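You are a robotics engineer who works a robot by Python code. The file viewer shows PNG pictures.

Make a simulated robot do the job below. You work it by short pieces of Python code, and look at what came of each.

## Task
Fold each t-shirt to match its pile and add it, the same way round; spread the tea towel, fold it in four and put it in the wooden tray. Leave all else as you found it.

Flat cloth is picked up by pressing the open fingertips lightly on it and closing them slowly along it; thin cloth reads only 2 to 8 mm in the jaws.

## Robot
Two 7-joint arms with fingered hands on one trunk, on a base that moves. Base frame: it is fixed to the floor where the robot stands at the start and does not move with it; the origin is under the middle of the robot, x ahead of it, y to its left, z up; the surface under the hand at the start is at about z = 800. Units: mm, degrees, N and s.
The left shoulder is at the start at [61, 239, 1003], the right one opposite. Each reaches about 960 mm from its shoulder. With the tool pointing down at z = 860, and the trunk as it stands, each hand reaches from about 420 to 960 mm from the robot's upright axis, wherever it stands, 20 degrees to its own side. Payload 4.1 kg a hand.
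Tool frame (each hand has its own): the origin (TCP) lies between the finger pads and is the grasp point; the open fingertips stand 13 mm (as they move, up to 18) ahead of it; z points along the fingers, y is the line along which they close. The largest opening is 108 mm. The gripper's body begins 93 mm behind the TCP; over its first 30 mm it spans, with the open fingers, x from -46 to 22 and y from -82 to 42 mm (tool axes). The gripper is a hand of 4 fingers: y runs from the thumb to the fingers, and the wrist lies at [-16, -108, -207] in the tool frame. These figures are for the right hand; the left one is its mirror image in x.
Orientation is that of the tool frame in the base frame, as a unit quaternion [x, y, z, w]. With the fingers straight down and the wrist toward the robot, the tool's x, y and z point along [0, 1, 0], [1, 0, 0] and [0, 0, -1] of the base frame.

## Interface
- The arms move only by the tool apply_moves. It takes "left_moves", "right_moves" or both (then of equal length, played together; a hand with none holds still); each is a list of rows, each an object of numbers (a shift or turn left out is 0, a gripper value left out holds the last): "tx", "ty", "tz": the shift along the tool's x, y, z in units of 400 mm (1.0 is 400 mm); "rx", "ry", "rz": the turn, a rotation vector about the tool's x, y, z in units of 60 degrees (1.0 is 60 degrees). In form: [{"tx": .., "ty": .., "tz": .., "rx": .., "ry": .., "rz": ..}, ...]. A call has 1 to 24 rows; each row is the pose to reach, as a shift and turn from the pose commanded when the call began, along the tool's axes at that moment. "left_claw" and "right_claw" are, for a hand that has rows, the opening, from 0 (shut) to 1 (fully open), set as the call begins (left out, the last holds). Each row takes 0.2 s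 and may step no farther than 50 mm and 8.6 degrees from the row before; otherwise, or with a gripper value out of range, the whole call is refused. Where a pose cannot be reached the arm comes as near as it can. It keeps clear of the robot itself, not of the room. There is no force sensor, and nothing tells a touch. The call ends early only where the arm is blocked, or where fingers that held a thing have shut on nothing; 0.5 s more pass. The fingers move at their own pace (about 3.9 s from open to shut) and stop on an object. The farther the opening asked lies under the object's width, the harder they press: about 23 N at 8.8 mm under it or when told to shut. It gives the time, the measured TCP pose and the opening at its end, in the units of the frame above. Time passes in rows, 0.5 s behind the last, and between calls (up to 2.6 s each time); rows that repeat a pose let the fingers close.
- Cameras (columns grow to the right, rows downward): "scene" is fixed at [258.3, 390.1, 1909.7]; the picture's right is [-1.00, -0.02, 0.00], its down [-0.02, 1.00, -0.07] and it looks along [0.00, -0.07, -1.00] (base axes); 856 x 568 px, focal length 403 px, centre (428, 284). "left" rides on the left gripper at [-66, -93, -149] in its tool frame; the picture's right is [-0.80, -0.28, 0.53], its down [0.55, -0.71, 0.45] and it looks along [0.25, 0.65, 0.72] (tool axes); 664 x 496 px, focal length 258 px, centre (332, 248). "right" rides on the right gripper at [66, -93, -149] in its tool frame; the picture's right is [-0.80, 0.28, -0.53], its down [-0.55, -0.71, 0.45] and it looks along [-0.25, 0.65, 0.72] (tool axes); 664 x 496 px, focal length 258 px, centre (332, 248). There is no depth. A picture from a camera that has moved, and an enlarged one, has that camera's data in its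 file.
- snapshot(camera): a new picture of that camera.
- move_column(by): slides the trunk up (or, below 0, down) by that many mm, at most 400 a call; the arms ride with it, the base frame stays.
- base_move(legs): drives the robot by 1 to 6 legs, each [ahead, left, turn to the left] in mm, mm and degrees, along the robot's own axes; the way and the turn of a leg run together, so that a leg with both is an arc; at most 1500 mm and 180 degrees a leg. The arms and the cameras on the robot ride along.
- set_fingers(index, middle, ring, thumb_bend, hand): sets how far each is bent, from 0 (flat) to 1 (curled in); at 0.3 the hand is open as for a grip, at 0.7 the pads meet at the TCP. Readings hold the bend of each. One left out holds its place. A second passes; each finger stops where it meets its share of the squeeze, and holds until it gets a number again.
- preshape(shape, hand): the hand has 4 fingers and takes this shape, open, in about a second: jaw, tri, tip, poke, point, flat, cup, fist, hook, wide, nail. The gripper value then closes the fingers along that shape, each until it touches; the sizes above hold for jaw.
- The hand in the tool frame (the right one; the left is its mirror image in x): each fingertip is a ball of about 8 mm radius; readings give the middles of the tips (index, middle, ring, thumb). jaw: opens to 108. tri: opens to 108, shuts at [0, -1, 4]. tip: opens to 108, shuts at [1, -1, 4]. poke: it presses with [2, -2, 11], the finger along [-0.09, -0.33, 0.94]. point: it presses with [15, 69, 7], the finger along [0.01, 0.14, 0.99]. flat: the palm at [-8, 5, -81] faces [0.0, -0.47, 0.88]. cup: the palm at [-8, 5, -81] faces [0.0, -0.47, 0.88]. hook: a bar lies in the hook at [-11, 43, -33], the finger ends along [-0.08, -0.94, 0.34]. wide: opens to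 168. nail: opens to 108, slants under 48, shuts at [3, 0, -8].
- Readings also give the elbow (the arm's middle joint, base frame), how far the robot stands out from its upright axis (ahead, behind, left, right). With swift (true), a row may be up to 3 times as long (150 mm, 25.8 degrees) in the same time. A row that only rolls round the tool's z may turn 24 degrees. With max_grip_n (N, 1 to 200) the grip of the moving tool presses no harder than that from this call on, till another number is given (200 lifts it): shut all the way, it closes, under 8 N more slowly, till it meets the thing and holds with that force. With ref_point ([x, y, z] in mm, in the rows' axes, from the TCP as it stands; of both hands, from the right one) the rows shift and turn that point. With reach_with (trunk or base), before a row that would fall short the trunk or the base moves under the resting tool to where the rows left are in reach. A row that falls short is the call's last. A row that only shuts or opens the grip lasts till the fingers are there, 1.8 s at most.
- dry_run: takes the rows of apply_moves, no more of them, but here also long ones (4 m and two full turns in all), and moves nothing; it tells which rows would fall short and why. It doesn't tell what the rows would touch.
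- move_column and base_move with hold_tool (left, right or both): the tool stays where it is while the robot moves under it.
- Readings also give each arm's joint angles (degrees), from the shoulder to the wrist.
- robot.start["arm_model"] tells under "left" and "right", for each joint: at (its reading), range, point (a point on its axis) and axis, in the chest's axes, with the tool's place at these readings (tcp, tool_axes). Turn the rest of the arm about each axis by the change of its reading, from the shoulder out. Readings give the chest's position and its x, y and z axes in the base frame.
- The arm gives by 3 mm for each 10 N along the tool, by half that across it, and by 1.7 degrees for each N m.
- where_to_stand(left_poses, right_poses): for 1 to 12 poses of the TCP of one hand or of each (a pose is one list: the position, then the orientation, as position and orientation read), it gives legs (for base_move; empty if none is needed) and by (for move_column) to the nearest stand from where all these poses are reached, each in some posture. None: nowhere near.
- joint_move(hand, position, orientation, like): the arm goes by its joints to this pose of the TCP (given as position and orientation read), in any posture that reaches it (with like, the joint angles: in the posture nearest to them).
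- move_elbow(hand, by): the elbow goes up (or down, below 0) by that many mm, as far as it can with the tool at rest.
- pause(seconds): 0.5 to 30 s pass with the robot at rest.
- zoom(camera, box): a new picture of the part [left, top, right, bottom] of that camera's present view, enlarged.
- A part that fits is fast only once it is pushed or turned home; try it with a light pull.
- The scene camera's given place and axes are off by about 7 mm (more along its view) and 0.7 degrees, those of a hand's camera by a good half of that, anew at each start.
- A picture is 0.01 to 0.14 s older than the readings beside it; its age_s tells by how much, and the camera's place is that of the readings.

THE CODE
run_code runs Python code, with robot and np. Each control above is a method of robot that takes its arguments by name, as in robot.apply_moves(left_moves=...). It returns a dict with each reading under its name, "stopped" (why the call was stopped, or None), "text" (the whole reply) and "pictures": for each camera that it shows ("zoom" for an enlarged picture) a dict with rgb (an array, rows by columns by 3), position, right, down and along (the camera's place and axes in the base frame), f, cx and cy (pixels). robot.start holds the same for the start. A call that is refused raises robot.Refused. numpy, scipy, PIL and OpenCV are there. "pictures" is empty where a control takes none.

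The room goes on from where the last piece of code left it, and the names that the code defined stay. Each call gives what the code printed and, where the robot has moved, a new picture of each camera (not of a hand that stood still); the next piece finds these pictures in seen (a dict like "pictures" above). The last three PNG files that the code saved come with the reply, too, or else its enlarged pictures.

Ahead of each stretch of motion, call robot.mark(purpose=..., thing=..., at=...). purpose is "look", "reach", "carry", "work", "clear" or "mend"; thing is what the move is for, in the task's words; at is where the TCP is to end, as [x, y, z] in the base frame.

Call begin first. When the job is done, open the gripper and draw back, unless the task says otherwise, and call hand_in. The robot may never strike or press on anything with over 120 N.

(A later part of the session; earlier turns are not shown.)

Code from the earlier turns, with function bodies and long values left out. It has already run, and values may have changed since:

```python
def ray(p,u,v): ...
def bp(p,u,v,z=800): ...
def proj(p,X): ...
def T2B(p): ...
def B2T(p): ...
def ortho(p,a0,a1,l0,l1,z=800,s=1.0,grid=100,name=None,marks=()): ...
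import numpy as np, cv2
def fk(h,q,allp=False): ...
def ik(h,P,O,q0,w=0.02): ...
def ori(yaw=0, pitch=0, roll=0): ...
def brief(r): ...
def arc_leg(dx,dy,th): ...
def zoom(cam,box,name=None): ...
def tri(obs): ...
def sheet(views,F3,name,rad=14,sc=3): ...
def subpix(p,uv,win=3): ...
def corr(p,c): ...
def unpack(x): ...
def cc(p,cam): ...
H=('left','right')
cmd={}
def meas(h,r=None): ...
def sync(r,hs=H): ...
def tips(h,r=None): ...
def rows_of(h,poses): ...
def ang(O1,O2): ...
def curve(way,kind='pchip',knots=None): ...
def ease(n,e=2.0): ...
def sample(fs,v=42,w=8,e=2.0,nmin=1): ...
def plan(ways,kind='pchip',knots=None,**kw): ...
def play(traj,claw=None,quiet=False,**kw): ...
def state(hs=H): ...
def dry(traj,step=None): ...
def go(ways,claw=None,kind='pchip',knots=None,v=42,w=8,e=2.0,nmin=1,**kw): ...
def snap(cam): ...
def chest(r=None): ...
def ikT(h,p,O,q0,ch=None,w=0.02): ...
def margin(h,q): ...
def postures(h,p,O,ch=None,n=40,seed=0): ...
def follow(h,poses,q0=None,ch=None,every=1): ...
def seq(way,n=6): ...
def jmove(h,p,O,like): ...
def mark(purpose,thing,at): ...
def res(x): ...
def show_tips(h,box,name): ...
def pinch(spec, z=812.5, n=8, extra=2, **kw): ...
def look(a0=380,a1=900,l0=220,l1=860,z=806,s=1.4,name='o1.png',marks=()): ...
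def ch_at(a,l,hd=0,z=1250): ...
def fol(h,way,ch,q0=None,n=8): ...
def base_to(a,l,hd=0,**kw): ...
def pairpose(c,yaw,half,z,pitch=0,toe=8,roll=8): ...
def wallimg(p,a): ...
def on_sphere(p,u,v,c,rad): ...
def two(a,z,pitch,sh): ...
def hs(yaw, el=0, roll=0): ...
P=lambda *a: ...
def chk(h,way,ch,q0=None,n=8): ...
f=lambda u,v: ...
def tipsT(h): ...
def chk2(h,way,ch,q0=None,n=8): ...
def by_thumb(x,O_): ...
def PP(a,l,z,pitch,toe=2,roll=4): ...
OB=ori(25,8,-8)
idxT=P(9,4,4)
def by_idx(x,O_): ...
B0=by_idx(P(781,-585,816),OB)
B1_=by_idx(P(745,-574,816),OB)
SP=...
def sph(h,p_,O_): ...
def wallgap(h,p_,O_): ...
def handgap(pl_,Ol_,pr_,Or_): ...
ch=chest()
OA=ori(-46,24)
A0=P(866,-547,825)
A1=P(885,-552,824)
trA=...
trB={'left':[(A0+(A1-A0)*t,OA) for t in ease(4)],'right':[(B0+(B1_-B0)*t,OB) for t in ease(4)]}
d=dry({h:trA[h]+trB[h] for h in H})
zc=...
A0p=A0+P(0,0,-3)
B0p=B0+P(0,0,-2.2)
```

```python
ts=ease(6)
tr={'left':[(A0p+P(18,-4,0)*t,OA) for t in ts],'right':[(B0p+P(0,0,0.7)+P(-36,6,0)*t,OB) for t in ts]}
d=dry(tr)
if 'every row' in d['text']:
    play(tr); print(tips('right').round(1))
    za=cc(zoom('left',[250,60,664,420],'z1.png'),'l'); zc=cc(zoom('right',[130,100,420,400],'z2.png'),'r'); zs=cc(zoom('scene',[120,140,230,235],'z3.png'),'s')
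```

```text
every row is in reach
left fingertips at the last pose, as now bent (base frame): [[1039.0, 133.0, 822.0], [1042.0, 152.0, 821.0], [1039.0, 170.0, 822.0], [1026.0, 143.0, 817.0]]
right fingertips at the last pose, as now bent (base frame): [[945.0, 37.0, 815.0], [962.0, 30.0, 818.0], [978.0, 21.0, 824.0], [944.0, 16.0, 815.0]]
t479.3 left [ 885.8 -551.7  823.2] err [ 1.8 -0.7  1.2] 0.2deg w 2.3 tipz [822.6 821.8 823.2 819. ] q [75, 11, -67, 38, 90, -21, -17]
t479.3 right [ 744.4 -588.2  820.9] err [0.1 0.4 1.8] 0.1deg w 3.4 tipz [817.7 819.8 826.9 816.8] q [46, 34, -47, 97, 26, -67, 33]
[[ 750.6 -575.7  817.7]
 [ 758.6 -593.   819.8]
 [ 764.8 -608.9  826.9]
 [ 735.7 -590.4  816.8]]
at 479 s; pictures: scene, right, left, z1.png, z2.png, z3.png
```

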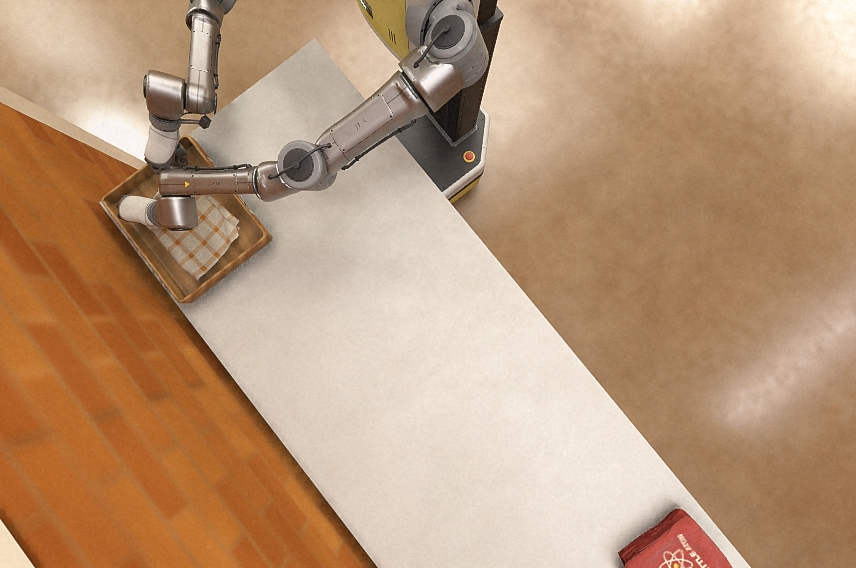

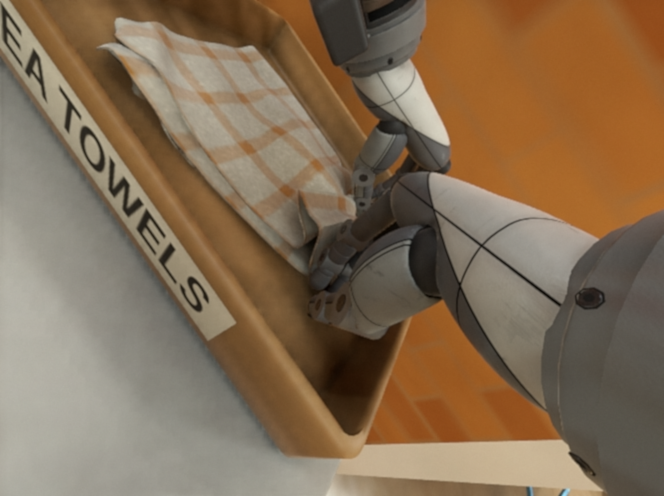

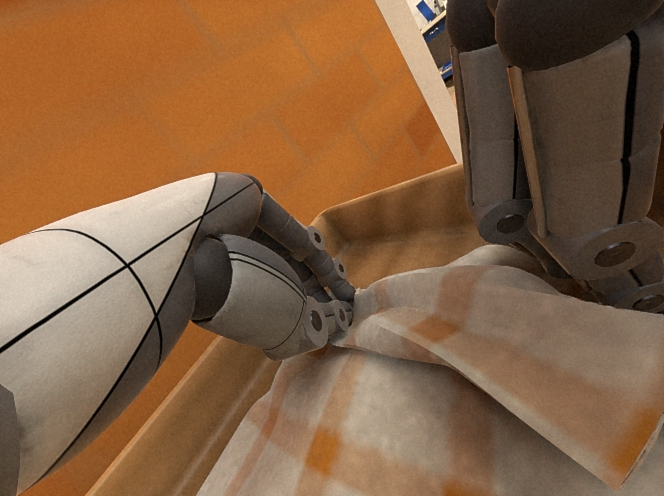

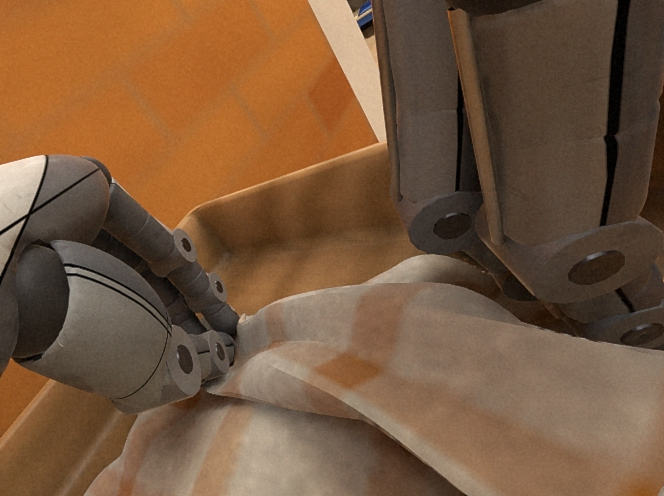

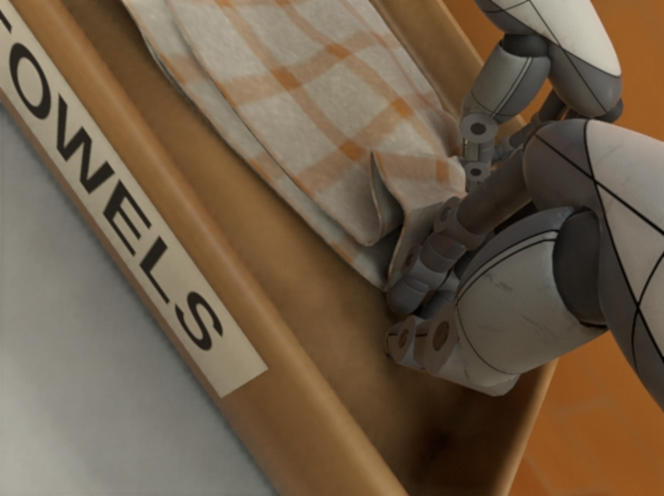

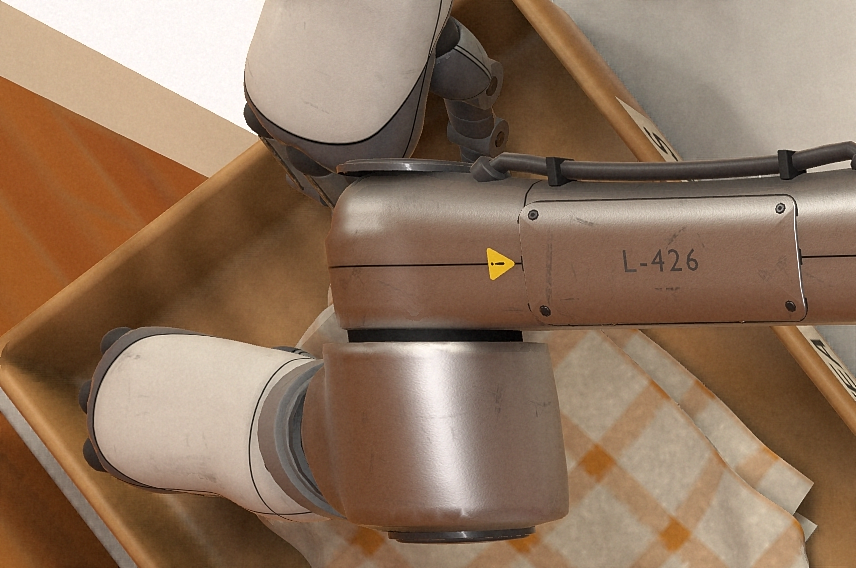

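```python
pR,OR=cmd['right']
go({'right':[(pR+P(0,-3,50),OB),(P(750,-612,915),ori(28,10,0))]},v=20)
zc=cc(zoom('right',[130,130,370,390],'z2.png'),'r'); za=cc(zoom('left',[300,200,664,496],'z1.png'),'l')
```

```text
t481.7 right [ 749.8 -611.8  914.1] err [-0.2  0.2 -0.9] 0.3deg w 3.9 tipz [912.4 912.  916.7 909.4] q [50, 41, -39, 102, 45, -68, 28]
at 482 s; pictures: scene, right, z2.png, z1.png
```

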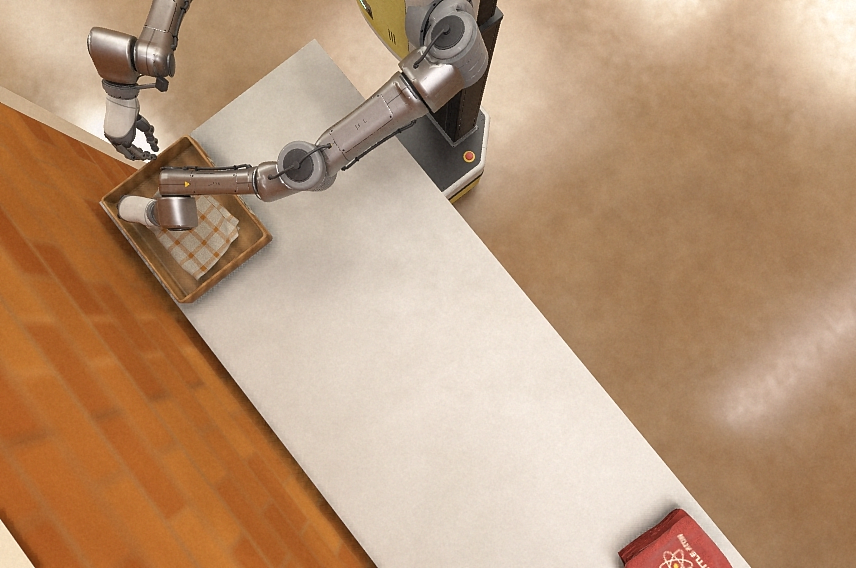

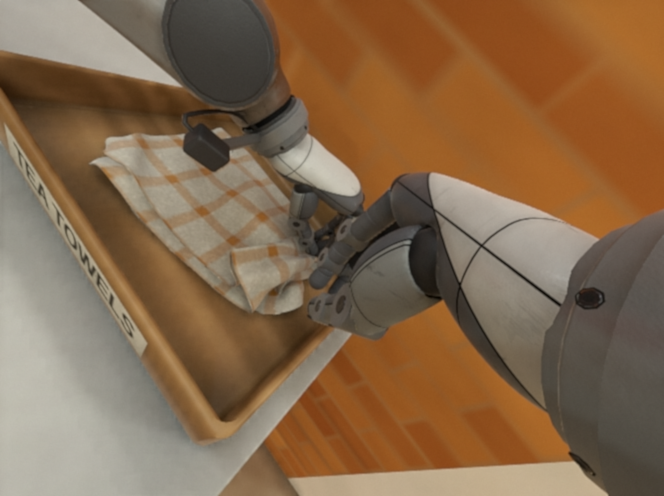

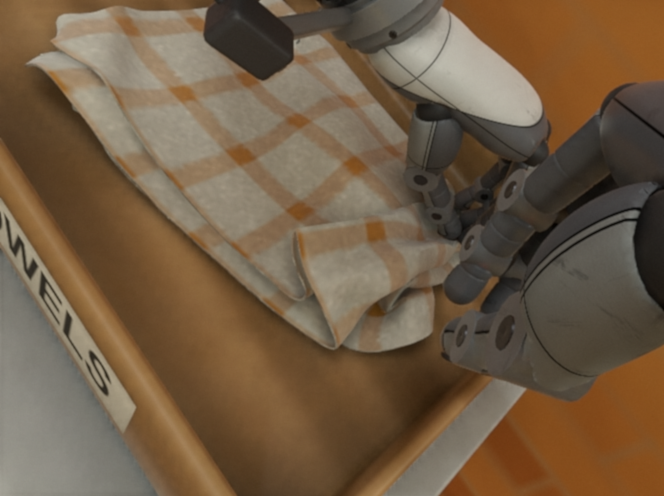

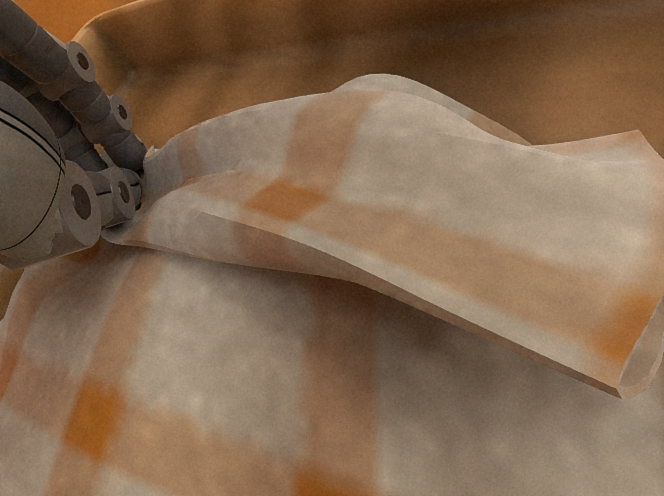

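```python
z3=cc(zoom('right',[215,225,335,325],'z2.png'),'r')
print('crest end',*tri([(zc,299,230),(za,622,396)]))
print('corner',*tri([(zc,335,348),(za,640,131)]))
print('cross',*tri([(zc,376,232),(za,288,200)]))
for nm,(u,v) in dict(valley=(300,298),ear1=(380,351),ear2=(432,333),ear3=(432,295),edgeM=(175,222),B1=(27,65)).items(): print(nm,B2T(bp(zc,u,v,813)).round())
o=ortho(cc(seen['right'],'r'),680,930,-640,-300,z=816,s=2.4,grid=20,name='o1.png')
```

```text
crest end [ 754.5 -524.   846.8] [0.5 0.5]
corner [ 752.6 -580.7  819.4] [1.4 1.4]
cross [ 796.9 -540.2  845.7] [0.6 0.6]
valley [ 755. -547.  813.]
ear1 [ 776. -594.  813.]
ear2 [ 814. -603.  813.]
ear3 [ 833. -583.  813.]
edgeM [ 723. -484.  813.]
B1 [ 706. -378.  813.]
at 482 s; pictures: z2.png, o1.png
```

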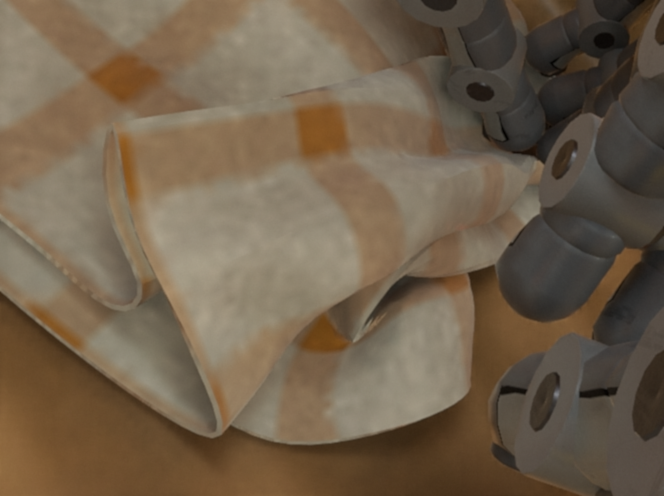

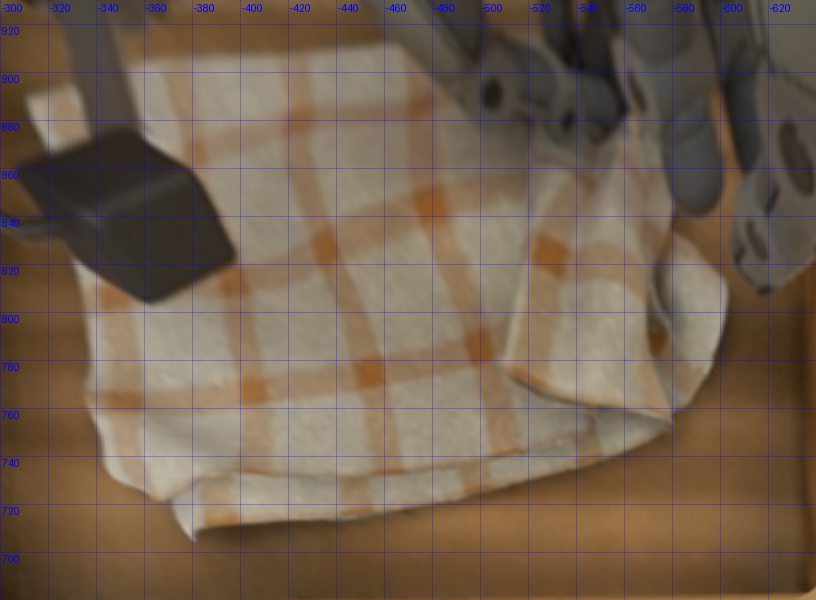

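```python
mark('mend','tea towel',(745,-588,820))
tR=tipsT('right'); OB=ori(25,-3,-5); print(((OB@tR.T).T).round(1))
def by_idx(x,O_): return x-O_@tR[0]
B0=by_idx(P(793,-586,816.2),OB); B1_=by_idx(P(750,-579,816.2),OB); print(B0.round(1),wallgap('right',B0,OB),handgap(*cmd['left'],B0,OB))
tr=plan({'right':[(B0+P(-3,-4,60),OB),(B0+P(0,-2,22),OB),(B0,OB)]},v=16)
d=dry(tr)
if 'every row' in d['text']:
    play(tr); print(tips('right').round(1))
    zc=cc(zoom('right',[200,170,400,370],'z2.png'),'r')
```

```text
[[  5.3  12.4  -4.8]
 [ 13.8  -4.8  -3.7]
 [ 21.3 -20.5   2.6]
 [-10.4  -3.8  -2.3]]
[ 787.7 -598.4  821. ] (np.float64(1.0), 2) (np.float64(26.7), (np.int64(15), np.int64(10)))
every row is in reach
right fingertips at the last pose, as now bent (base frame): [[985.0, 57.0, 816.0], [1002.0, 49.0, 817.0], [1018.0, 42.0, 823.0], [983.0, 35.0, 819.0]]
t484.0 right [ 788.  -597.6  821. ] err [ 0.3  0.8 -0. ] 0.1deg w 3.9 tipz [816.2 817.3 823.5 818.7] q [57, 31, -48, 80, 43, -69, 24]
[[ 793.3 -585.2  816.2]
 [ 801.7 -602.4  817.3]
 [ 809.3 -618.1  823.5]
 [ 777.6 -601.4  818.7]]
at 484 s; pictures: scene, right, z2.png
```

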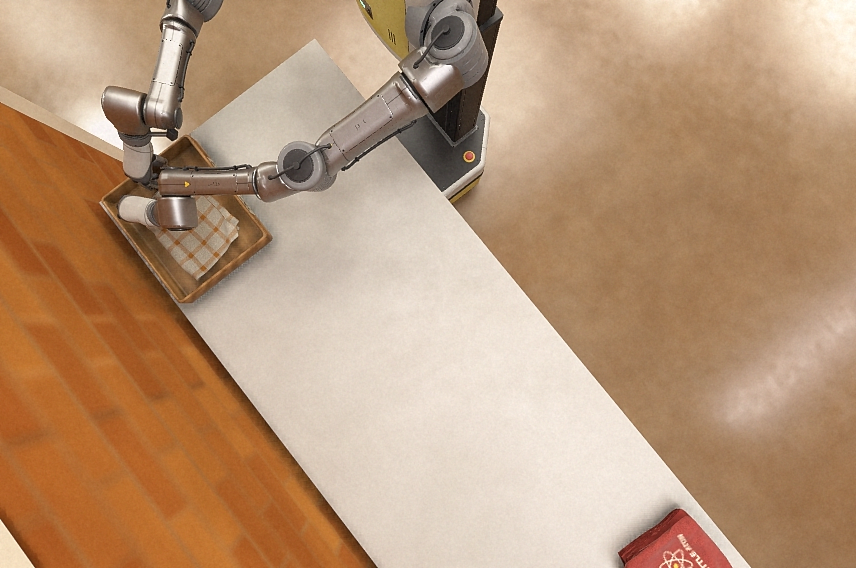

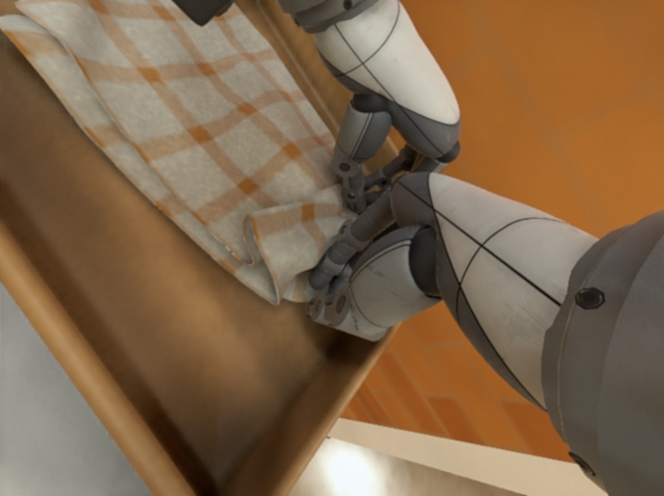

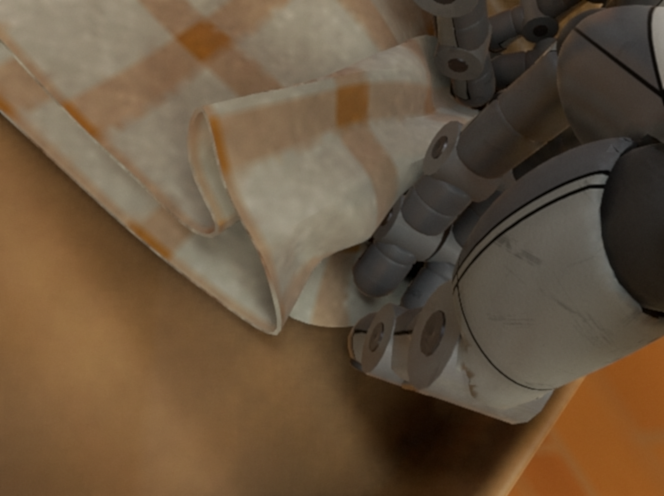

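```python
dz=0
for k in range(3):
    dz-=2.0
    play({'right':[(B0+P(0,0.7,dz),OB)]},quiet=True)
    e=meas('right')[0][2]-cmd['right'][0][2]; print(dz,round(e,1),tips('right').round(1)[:,2])
    if e>1.0: break
if e>1.0:
    play({'right':[(B0+P(0,0.7,dz)+(B1_-B0)*t,OB) for t in ease(7)]}); print(tips('right').round(1))
    zc=cc(zoom('right',[200,170,400,370],'z2.png'),'r'); za=cc(zoom('left',[300,200,664,496],'z1.png'),'l')
```

```text
-2.0 1.4 [815.4 816.7 822.9 818. ]
t486.5 right [ 745.9 -589.7  820.7] err [1.3 0.9 1.7] 0.3deg w 4.7 tipz [815.7 817.1 823.3 818.3] q [52, 33, -47, 91, 40, -74, 30]
[[ 752.1 -577.4  815.7]
 [ 759.7 -594.6  817.1]
 [ 767.3 -610.3  823.3]
 [ 735.6 -593.5  818.3]]
at 487 s; pictures: scene, right, z2.png, z1.png
```

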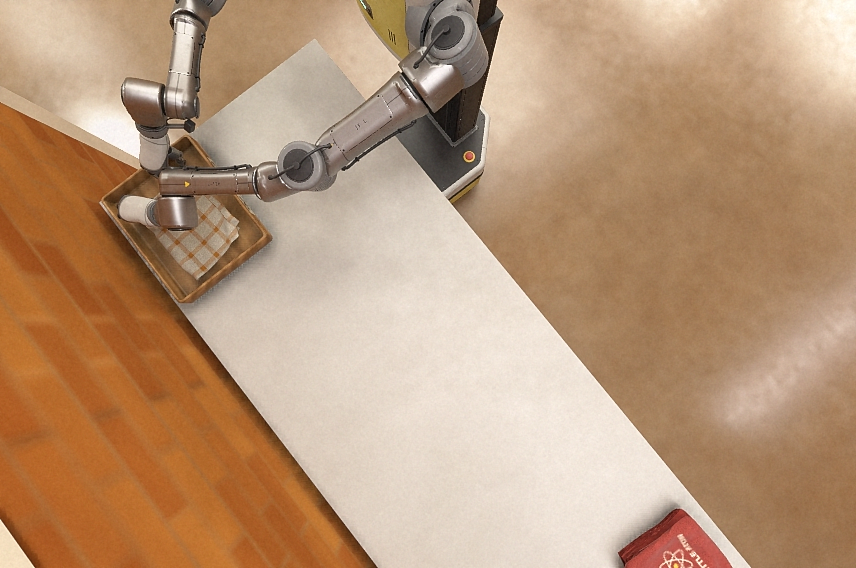

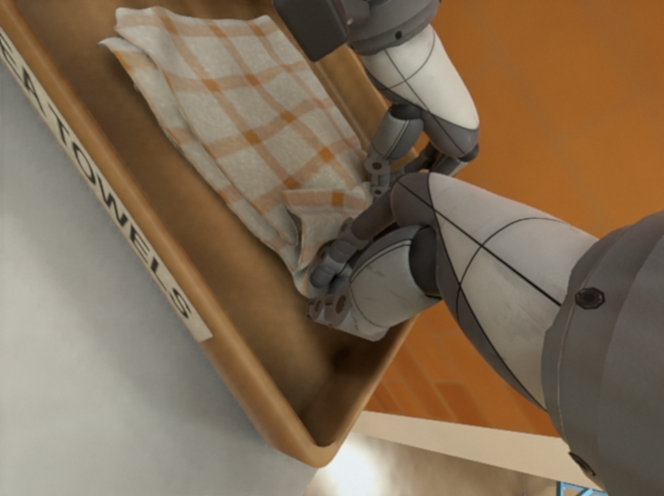

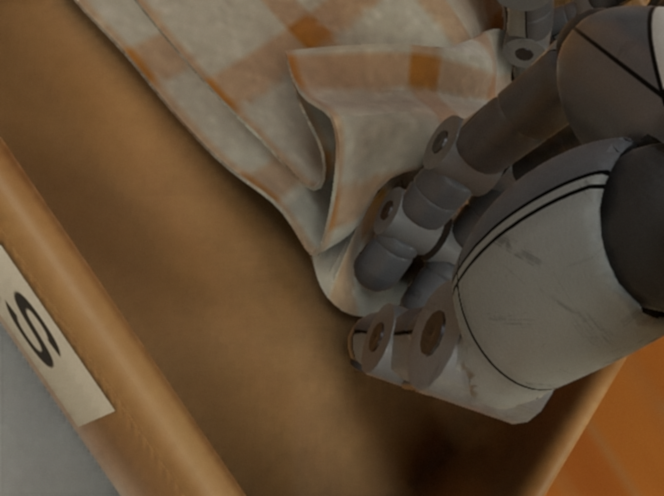

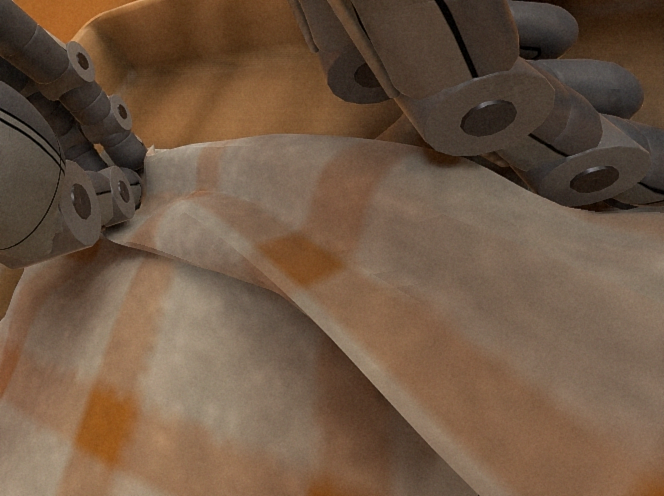

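```python
mark('mend','tea towel',(780,-470,840))
pR,OR=cmd['right']; pL,OL=cmd['left']
tr=plan({'right':[(pR+P(2,-3,45),OR),(P(745,-625,925),ori(28,10,0))],'left':[(pL+P(-3,4,45),OL),(P(790,-420,925),ori(-62,22))]},v=22)
d=dry(tr)
if 'every row' in d['text']:
    play(tr)
    zc=cc(zoom('right',[170,200,350,370],'z2.png'),'r'); za=cc(zoom('left',[340,90,600,350],'z1.png'),'l'); zs=cc(zoom('scene',[125,150,225,230],'z3.png'),'s')
```

```text
every row is in reach
left fingertips at the last pose, as now bent (base frame): [[881.0, 172.0, 924.0], [888.0, 189.0, 924.0], [889.0, 208.0, 925.0], [871.0, 184.0, 920.0]]
right fingertips at the last pose, as now bent (base frame): [[969.0, 11.0, 923.0], [986.0, 3.0, 923.0], [1002.0, -4.0, 927.0], [967.0, -12.0, 920.0]]
t490.9 right [ 745.  -624.1  924.9] err [-0.   0.9 -0.1] 0.2deg w 3.4 tipz [921.1 922.8 927.4 920.2] q [50, 42, -37, 103, 46, -69, 27]
t490.9 left [ 790.1 -419.9  924.7] err [ 0.1  0.1 -0.3] 0.2deg w 6.0 tipz [924.8 925.4 928.  917.7] q [72, 44, -64, 82, 100, -34, -21]
at 491 s; pictures: scene, right, left, z2.png, z1.png, z3.png
```

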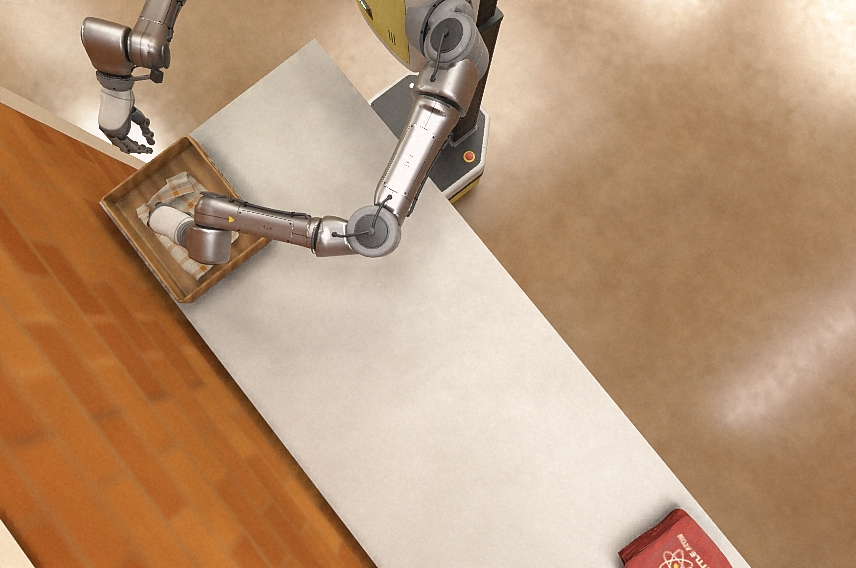

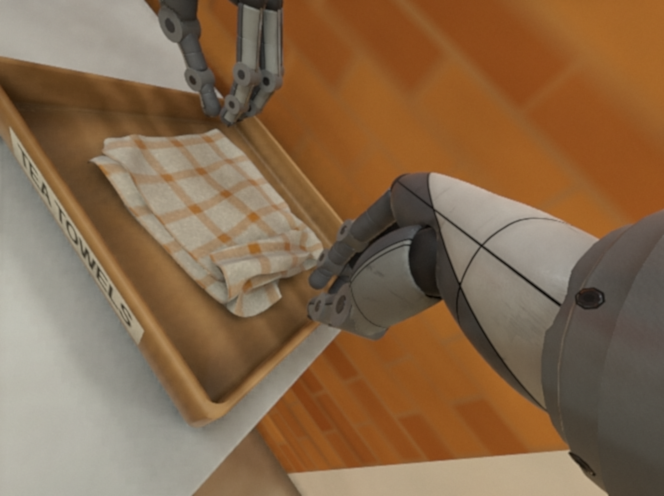

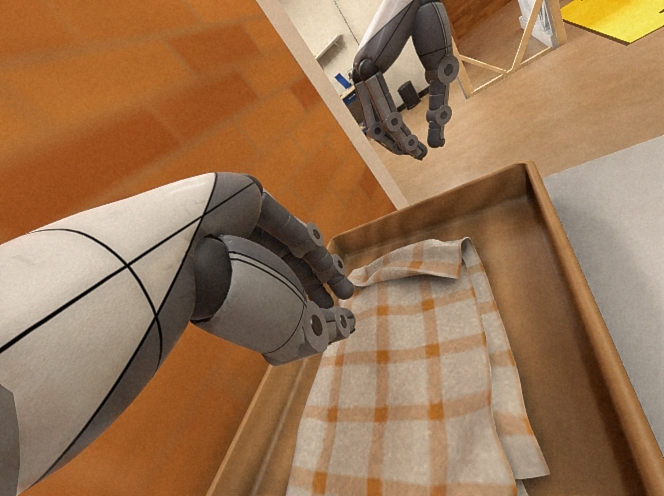

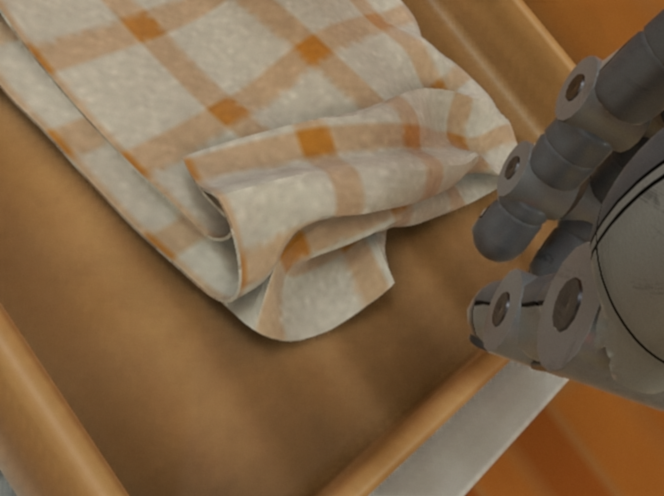

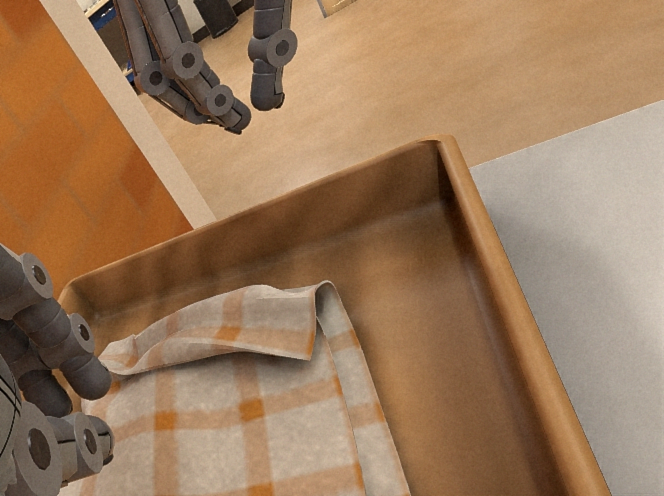

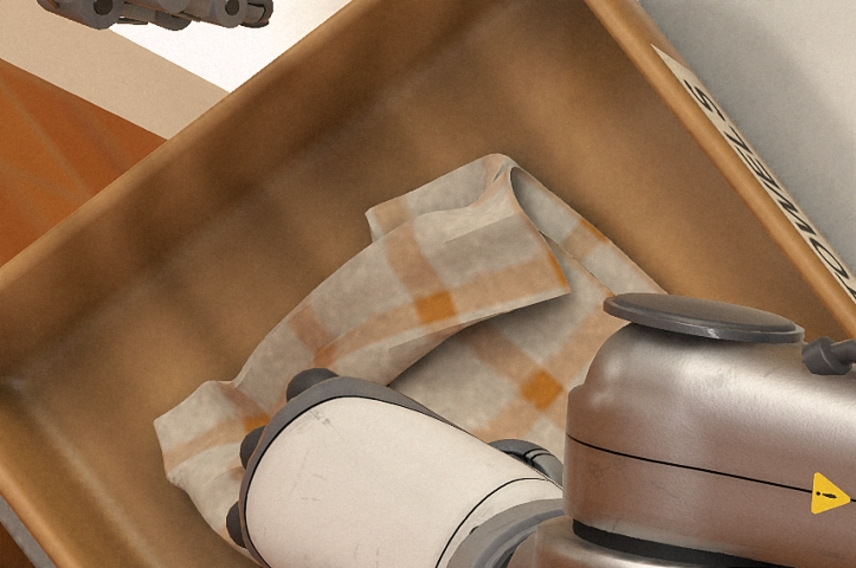

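```python
pts={'crest end':[(zc,186,160),(zs,569,292),(za,310,360)],
'corner':[(zc,232,302),(zs,513,166),(za,327,283)],
'cross':[(zc,315,142),(zs,434,307),(za,230,332)],
'ear tip':[(zc,394,286),(zs,366,213)],
'ear knee':[(zc,288,341),(zs,497,154)],
'ridge end':[(zs,155,420),(za,107,343)],
'top4':[(zc,228,112),(zs,541,390),(za,251,410)],
}
for k,v in pts.items(): print(k,*tri(v))
o=ortho(cc(seen['right'],'r'),680,950,-640,-290,z=818,s=2.4,grid=20,name='o1.png')
z3=cc(zoom('right',[215,255,300,325],'z2.png'),'r'); z4=zoom('scene',[160,165,195,190],'z3.png')
```

```text
crest end [ 750.1 -516.9  823.4] [0.7 0.8 1.3]
corner [ 738.  -570.5  823.2] [3.8 0.6 4.2]
cross [ 788.6 -534.1  839. ] [0.9 0.5 0.8]
ear tip [ 794.3 -594.1  818. ] [0.2 0.2]
ear knee [ 745.9 -588.6  810.5] [3. 3.]
ridge end [ 904.2 -573.   823.6] [1.9 1.9]
top4 [ 784.  -498.2  813.2] [1.3 0.9 1.9]
at 491 s; pictures: o1.png, z2.png, z3.png
```

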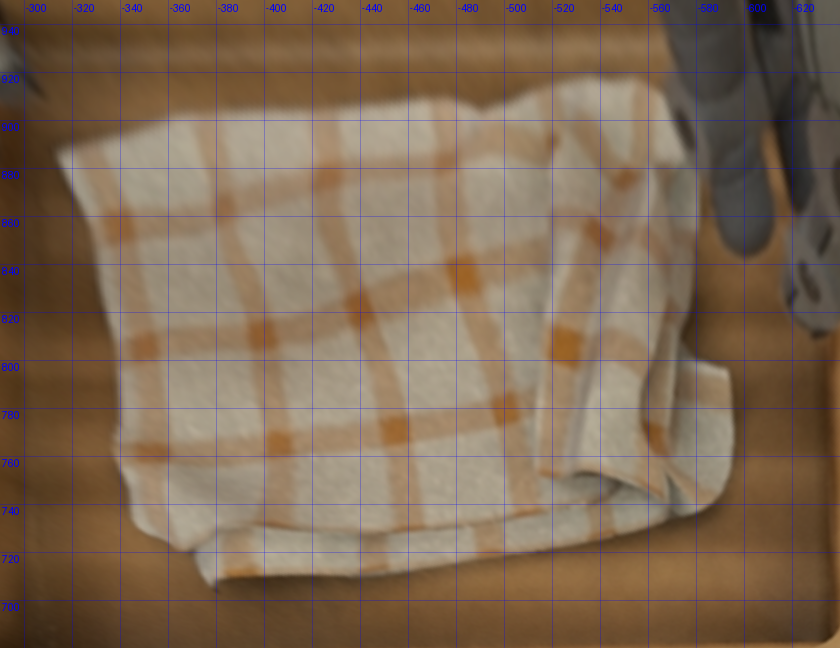

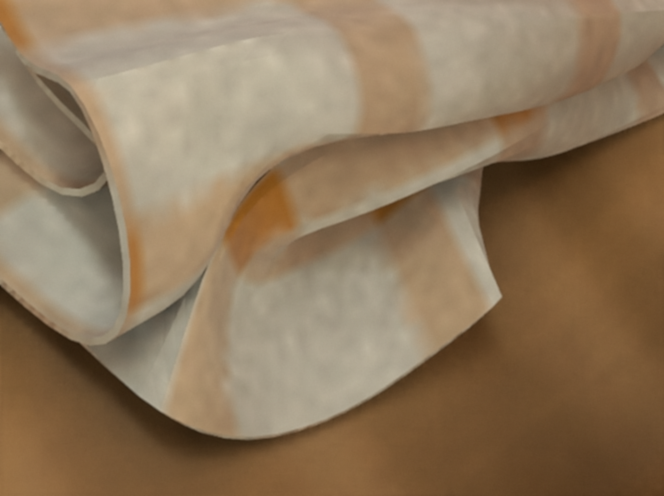

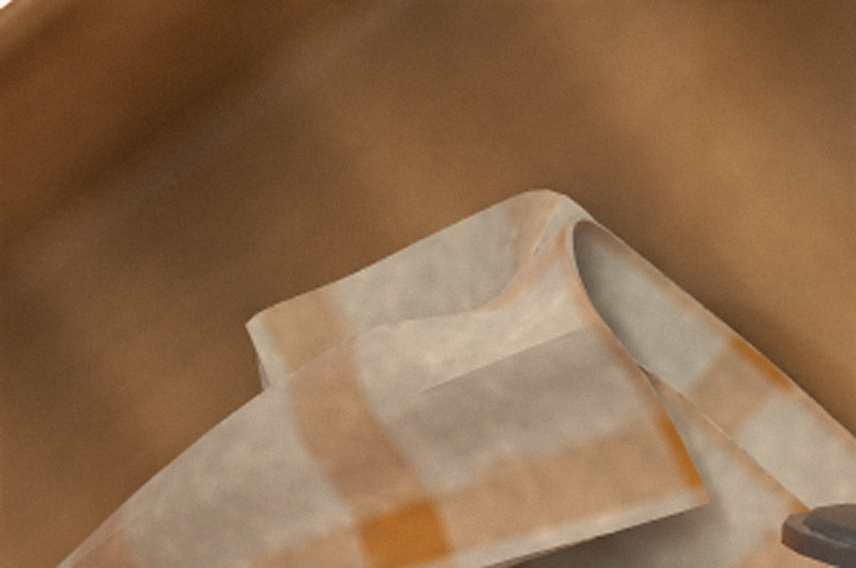

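```python
mark('mend','tea towel',(812,-630,851))
OT=ori(-74,33); thT=P(4.7,-47.5,2.7)
def by_th(x): return (x-OT@thT,OT)
S0=P(789,-486,825); S1=P(802,-592,824)
print(by_th(S0)[0].round(),by_th(S1)[0].round(), (by_th(S1)[0]+OT@P(9,47.5,4.5)).round())
tr1=plan({'left':[by_th(S0+P(0,6,45)),by_th(S0)],'right':[(P(715,-655,950),ori(32,13)),(P(680,-690,975),ori(36,16))]},v=14,nmin=12)
tr2={'left':[by_th(S0+(S1-S0)*t) for t in ease(10)]}
d=dry({'left':tr1['left']+tr2['left'],'right':tr1['right']+[tr1['right'][-1]]*10})
if 'every row' in d['text']:
    play(tr1,claw={'left':80}); print(tips('left').round(1))
    za=cc(zoom('left',[260,160,520,420],'z1.png'),'l')
```

```text
[ 795. -524.  853.] [ 808. -630.  852.] [ 828. -668.  874.]
every row is in reach
left fingertips at the last pose, as now bent (base frame): [[1028.0, 20.0, 854.0], [1038.0, 35.0, 854.0], [1047.0, 51.0, 856.0], [1017.0, 37.0, 843.0]]
right fingertips at the last pose, as now bent (base frame): [[958.0, -82.0, 973.0], [976.0, -87.0, 974.0], [993.0, -92.0, 978.0], [960.0, -104.0, 969.0]]
t495.0 left [ 796.5 -523.7  853.1] err [ 1.4  0.5 -0. ] 0.1deg w 79.3 tipz [875.3 874.8 879.1 824.3] q [65, 23, -47, 58, 113, -44, -59]
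t495.0 right [ 679.8 -690.1  974.9] err [-0.2 -0.1 -0.1] 0.2deg w 3.4 tipz [972.1 973.9 978.4 969.2] q [41, 56, -26, 117, 60, -64, 19]
[[ 799.  -566.3  875.3]
 [ 816.7 -560.7  874.8]
 [ 833.9 -554.5  879.1]
 [ 790.7 -485.   824.3]]
at 495 s; pictures: scene, right, left, z1.png
```

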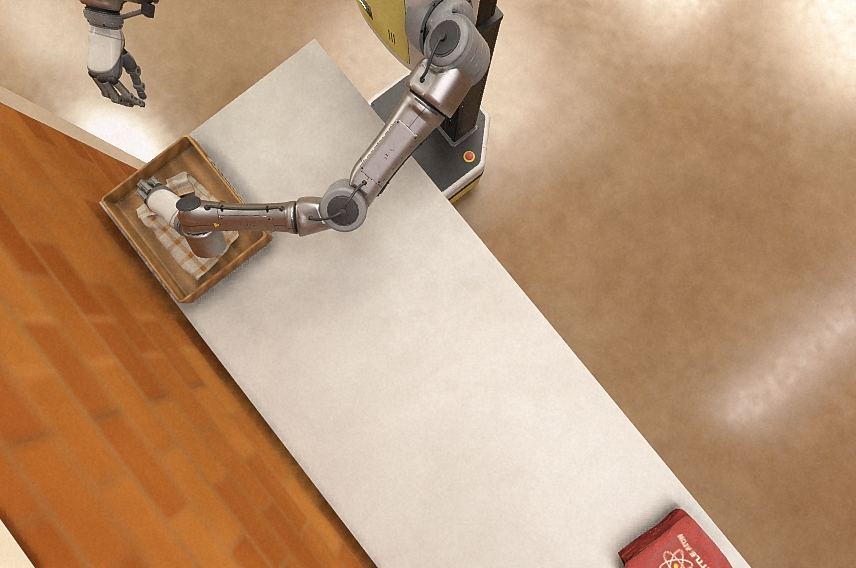

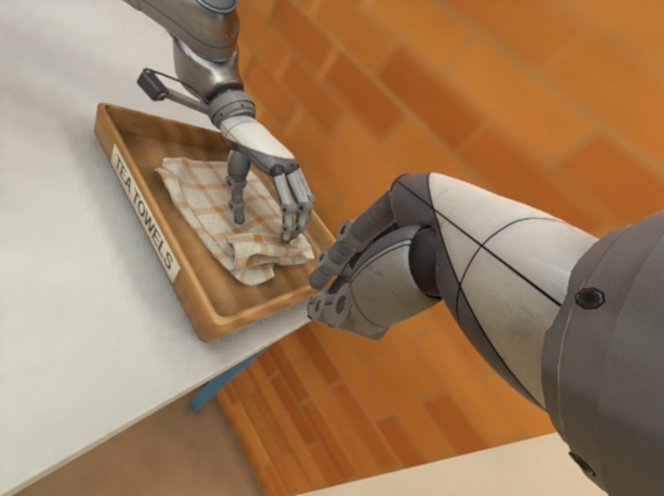

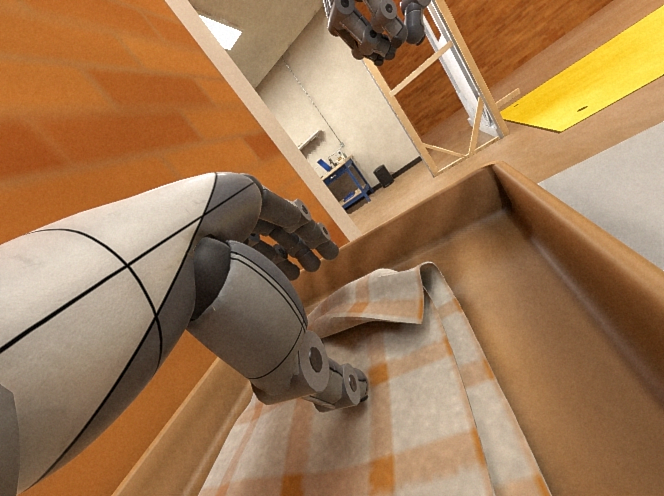

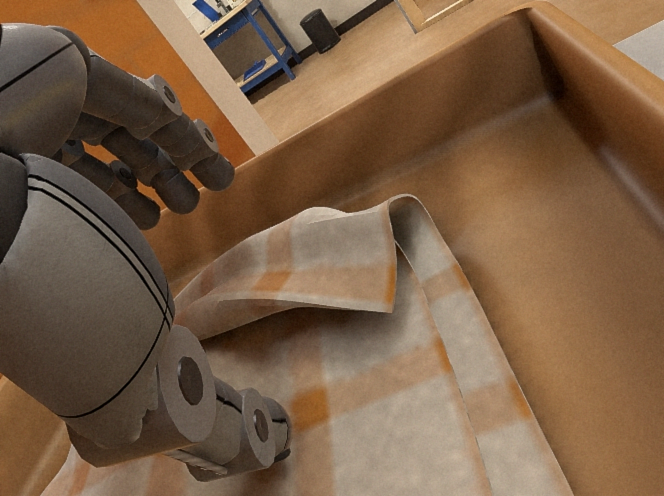

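```python
Sm=S0+(S1-S0)*0.72
play({'left':[by_th(S0+(Sm-S0)*t) for t in ease(8)]})
za=cc(zoom('left',[260,160,520,460],'z1.png'),'l'); zc=cc(zoom('right',[150,140,340,310],'z2.png'),'r')
```

```text
t497.6 left [ 805.6 -600.4  851.5] err [ 1.2  0.1 -0.9] 0.1deg w 79.3 tipz [873.6 873.1 877.3 822.8] q [70, 12, -46, 43, 113, -43, -63]
at 498 s; pictures: scene, left, z1.png, z2.png
```

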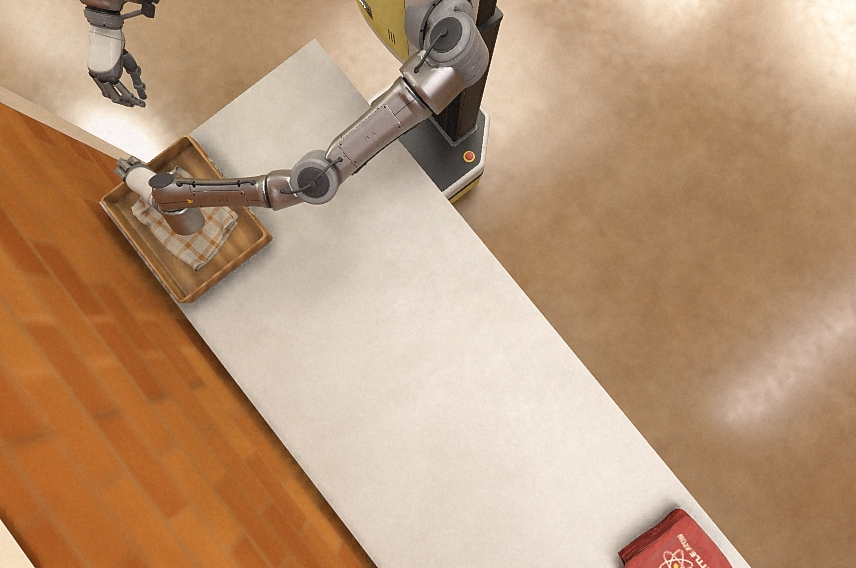

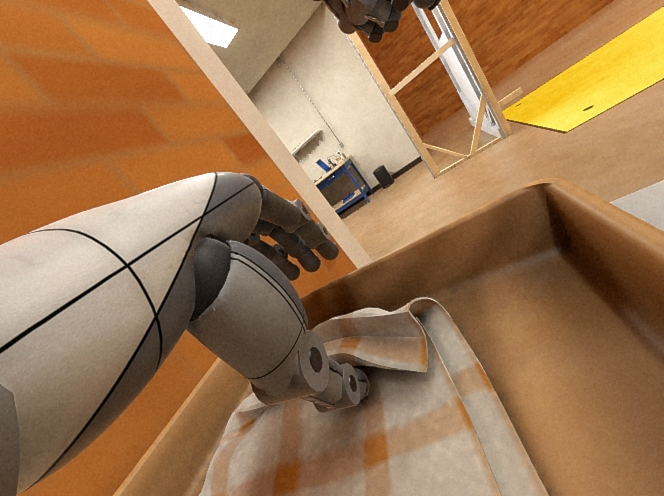

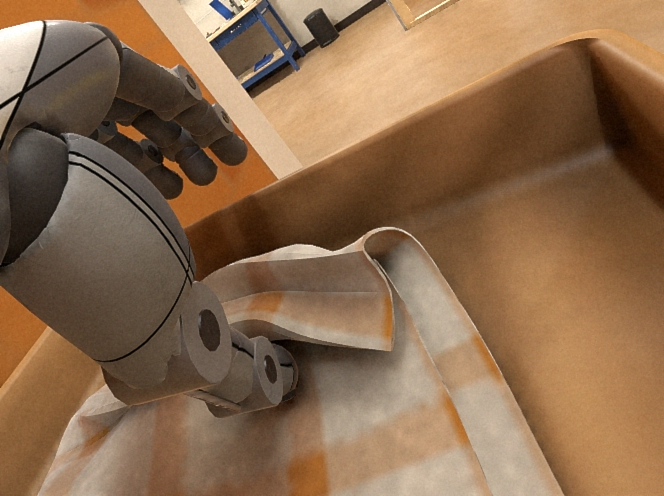

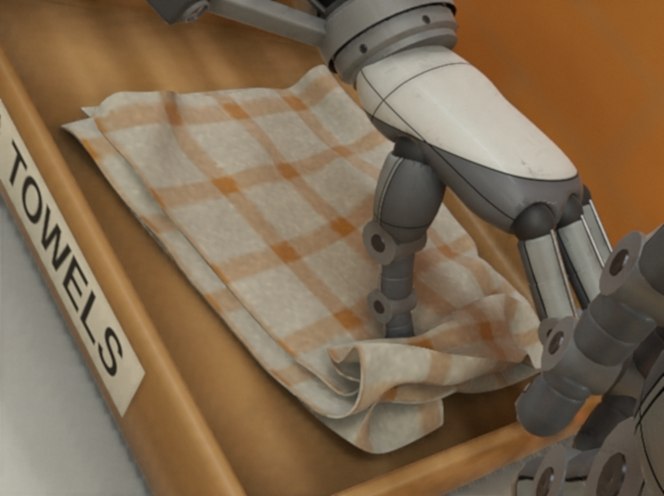

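```python
mark('clear','tea towel',(600,-230,985))
pL,OL=cmd['left']
tr=plan({'left':[(pL+P(-4,22,16),OL),(pL+P(-30,90,85),ori(-66,28)),(P(600,-230,985),ori(-40,18))]},v=34)
d=dry(tr)
if 'every row' in d['text']:
    play(tr)
    p,o=look(640,970,-660,-260,z=815,s=2.2)
    zc=cc(zoom('right',[150,140,340,310],'z2.png'),'r'); zs=cc(zoom('scene',[120,145,220,225],'z3.png'),'s')
```

```text
every row is in reach
left fingertips at the last pose, as now bent (base frame): [[654.0, 199.0, 995.0], [655.0, 217.0, 995.0], [654.0, 235.0, 999.0], [564.0, 214.0, 967.0]]
t501.4 left [ 600. -228.  985.] err [-0.  2.  0.] 0.2deg w 79.3 tipz [995.7 995.3 999.6 967.2] q [56, 87, -61, 132, 58, -30, 38]
at 501 s; pictures: scene, left, o1.png, z2.png, z3.png
```

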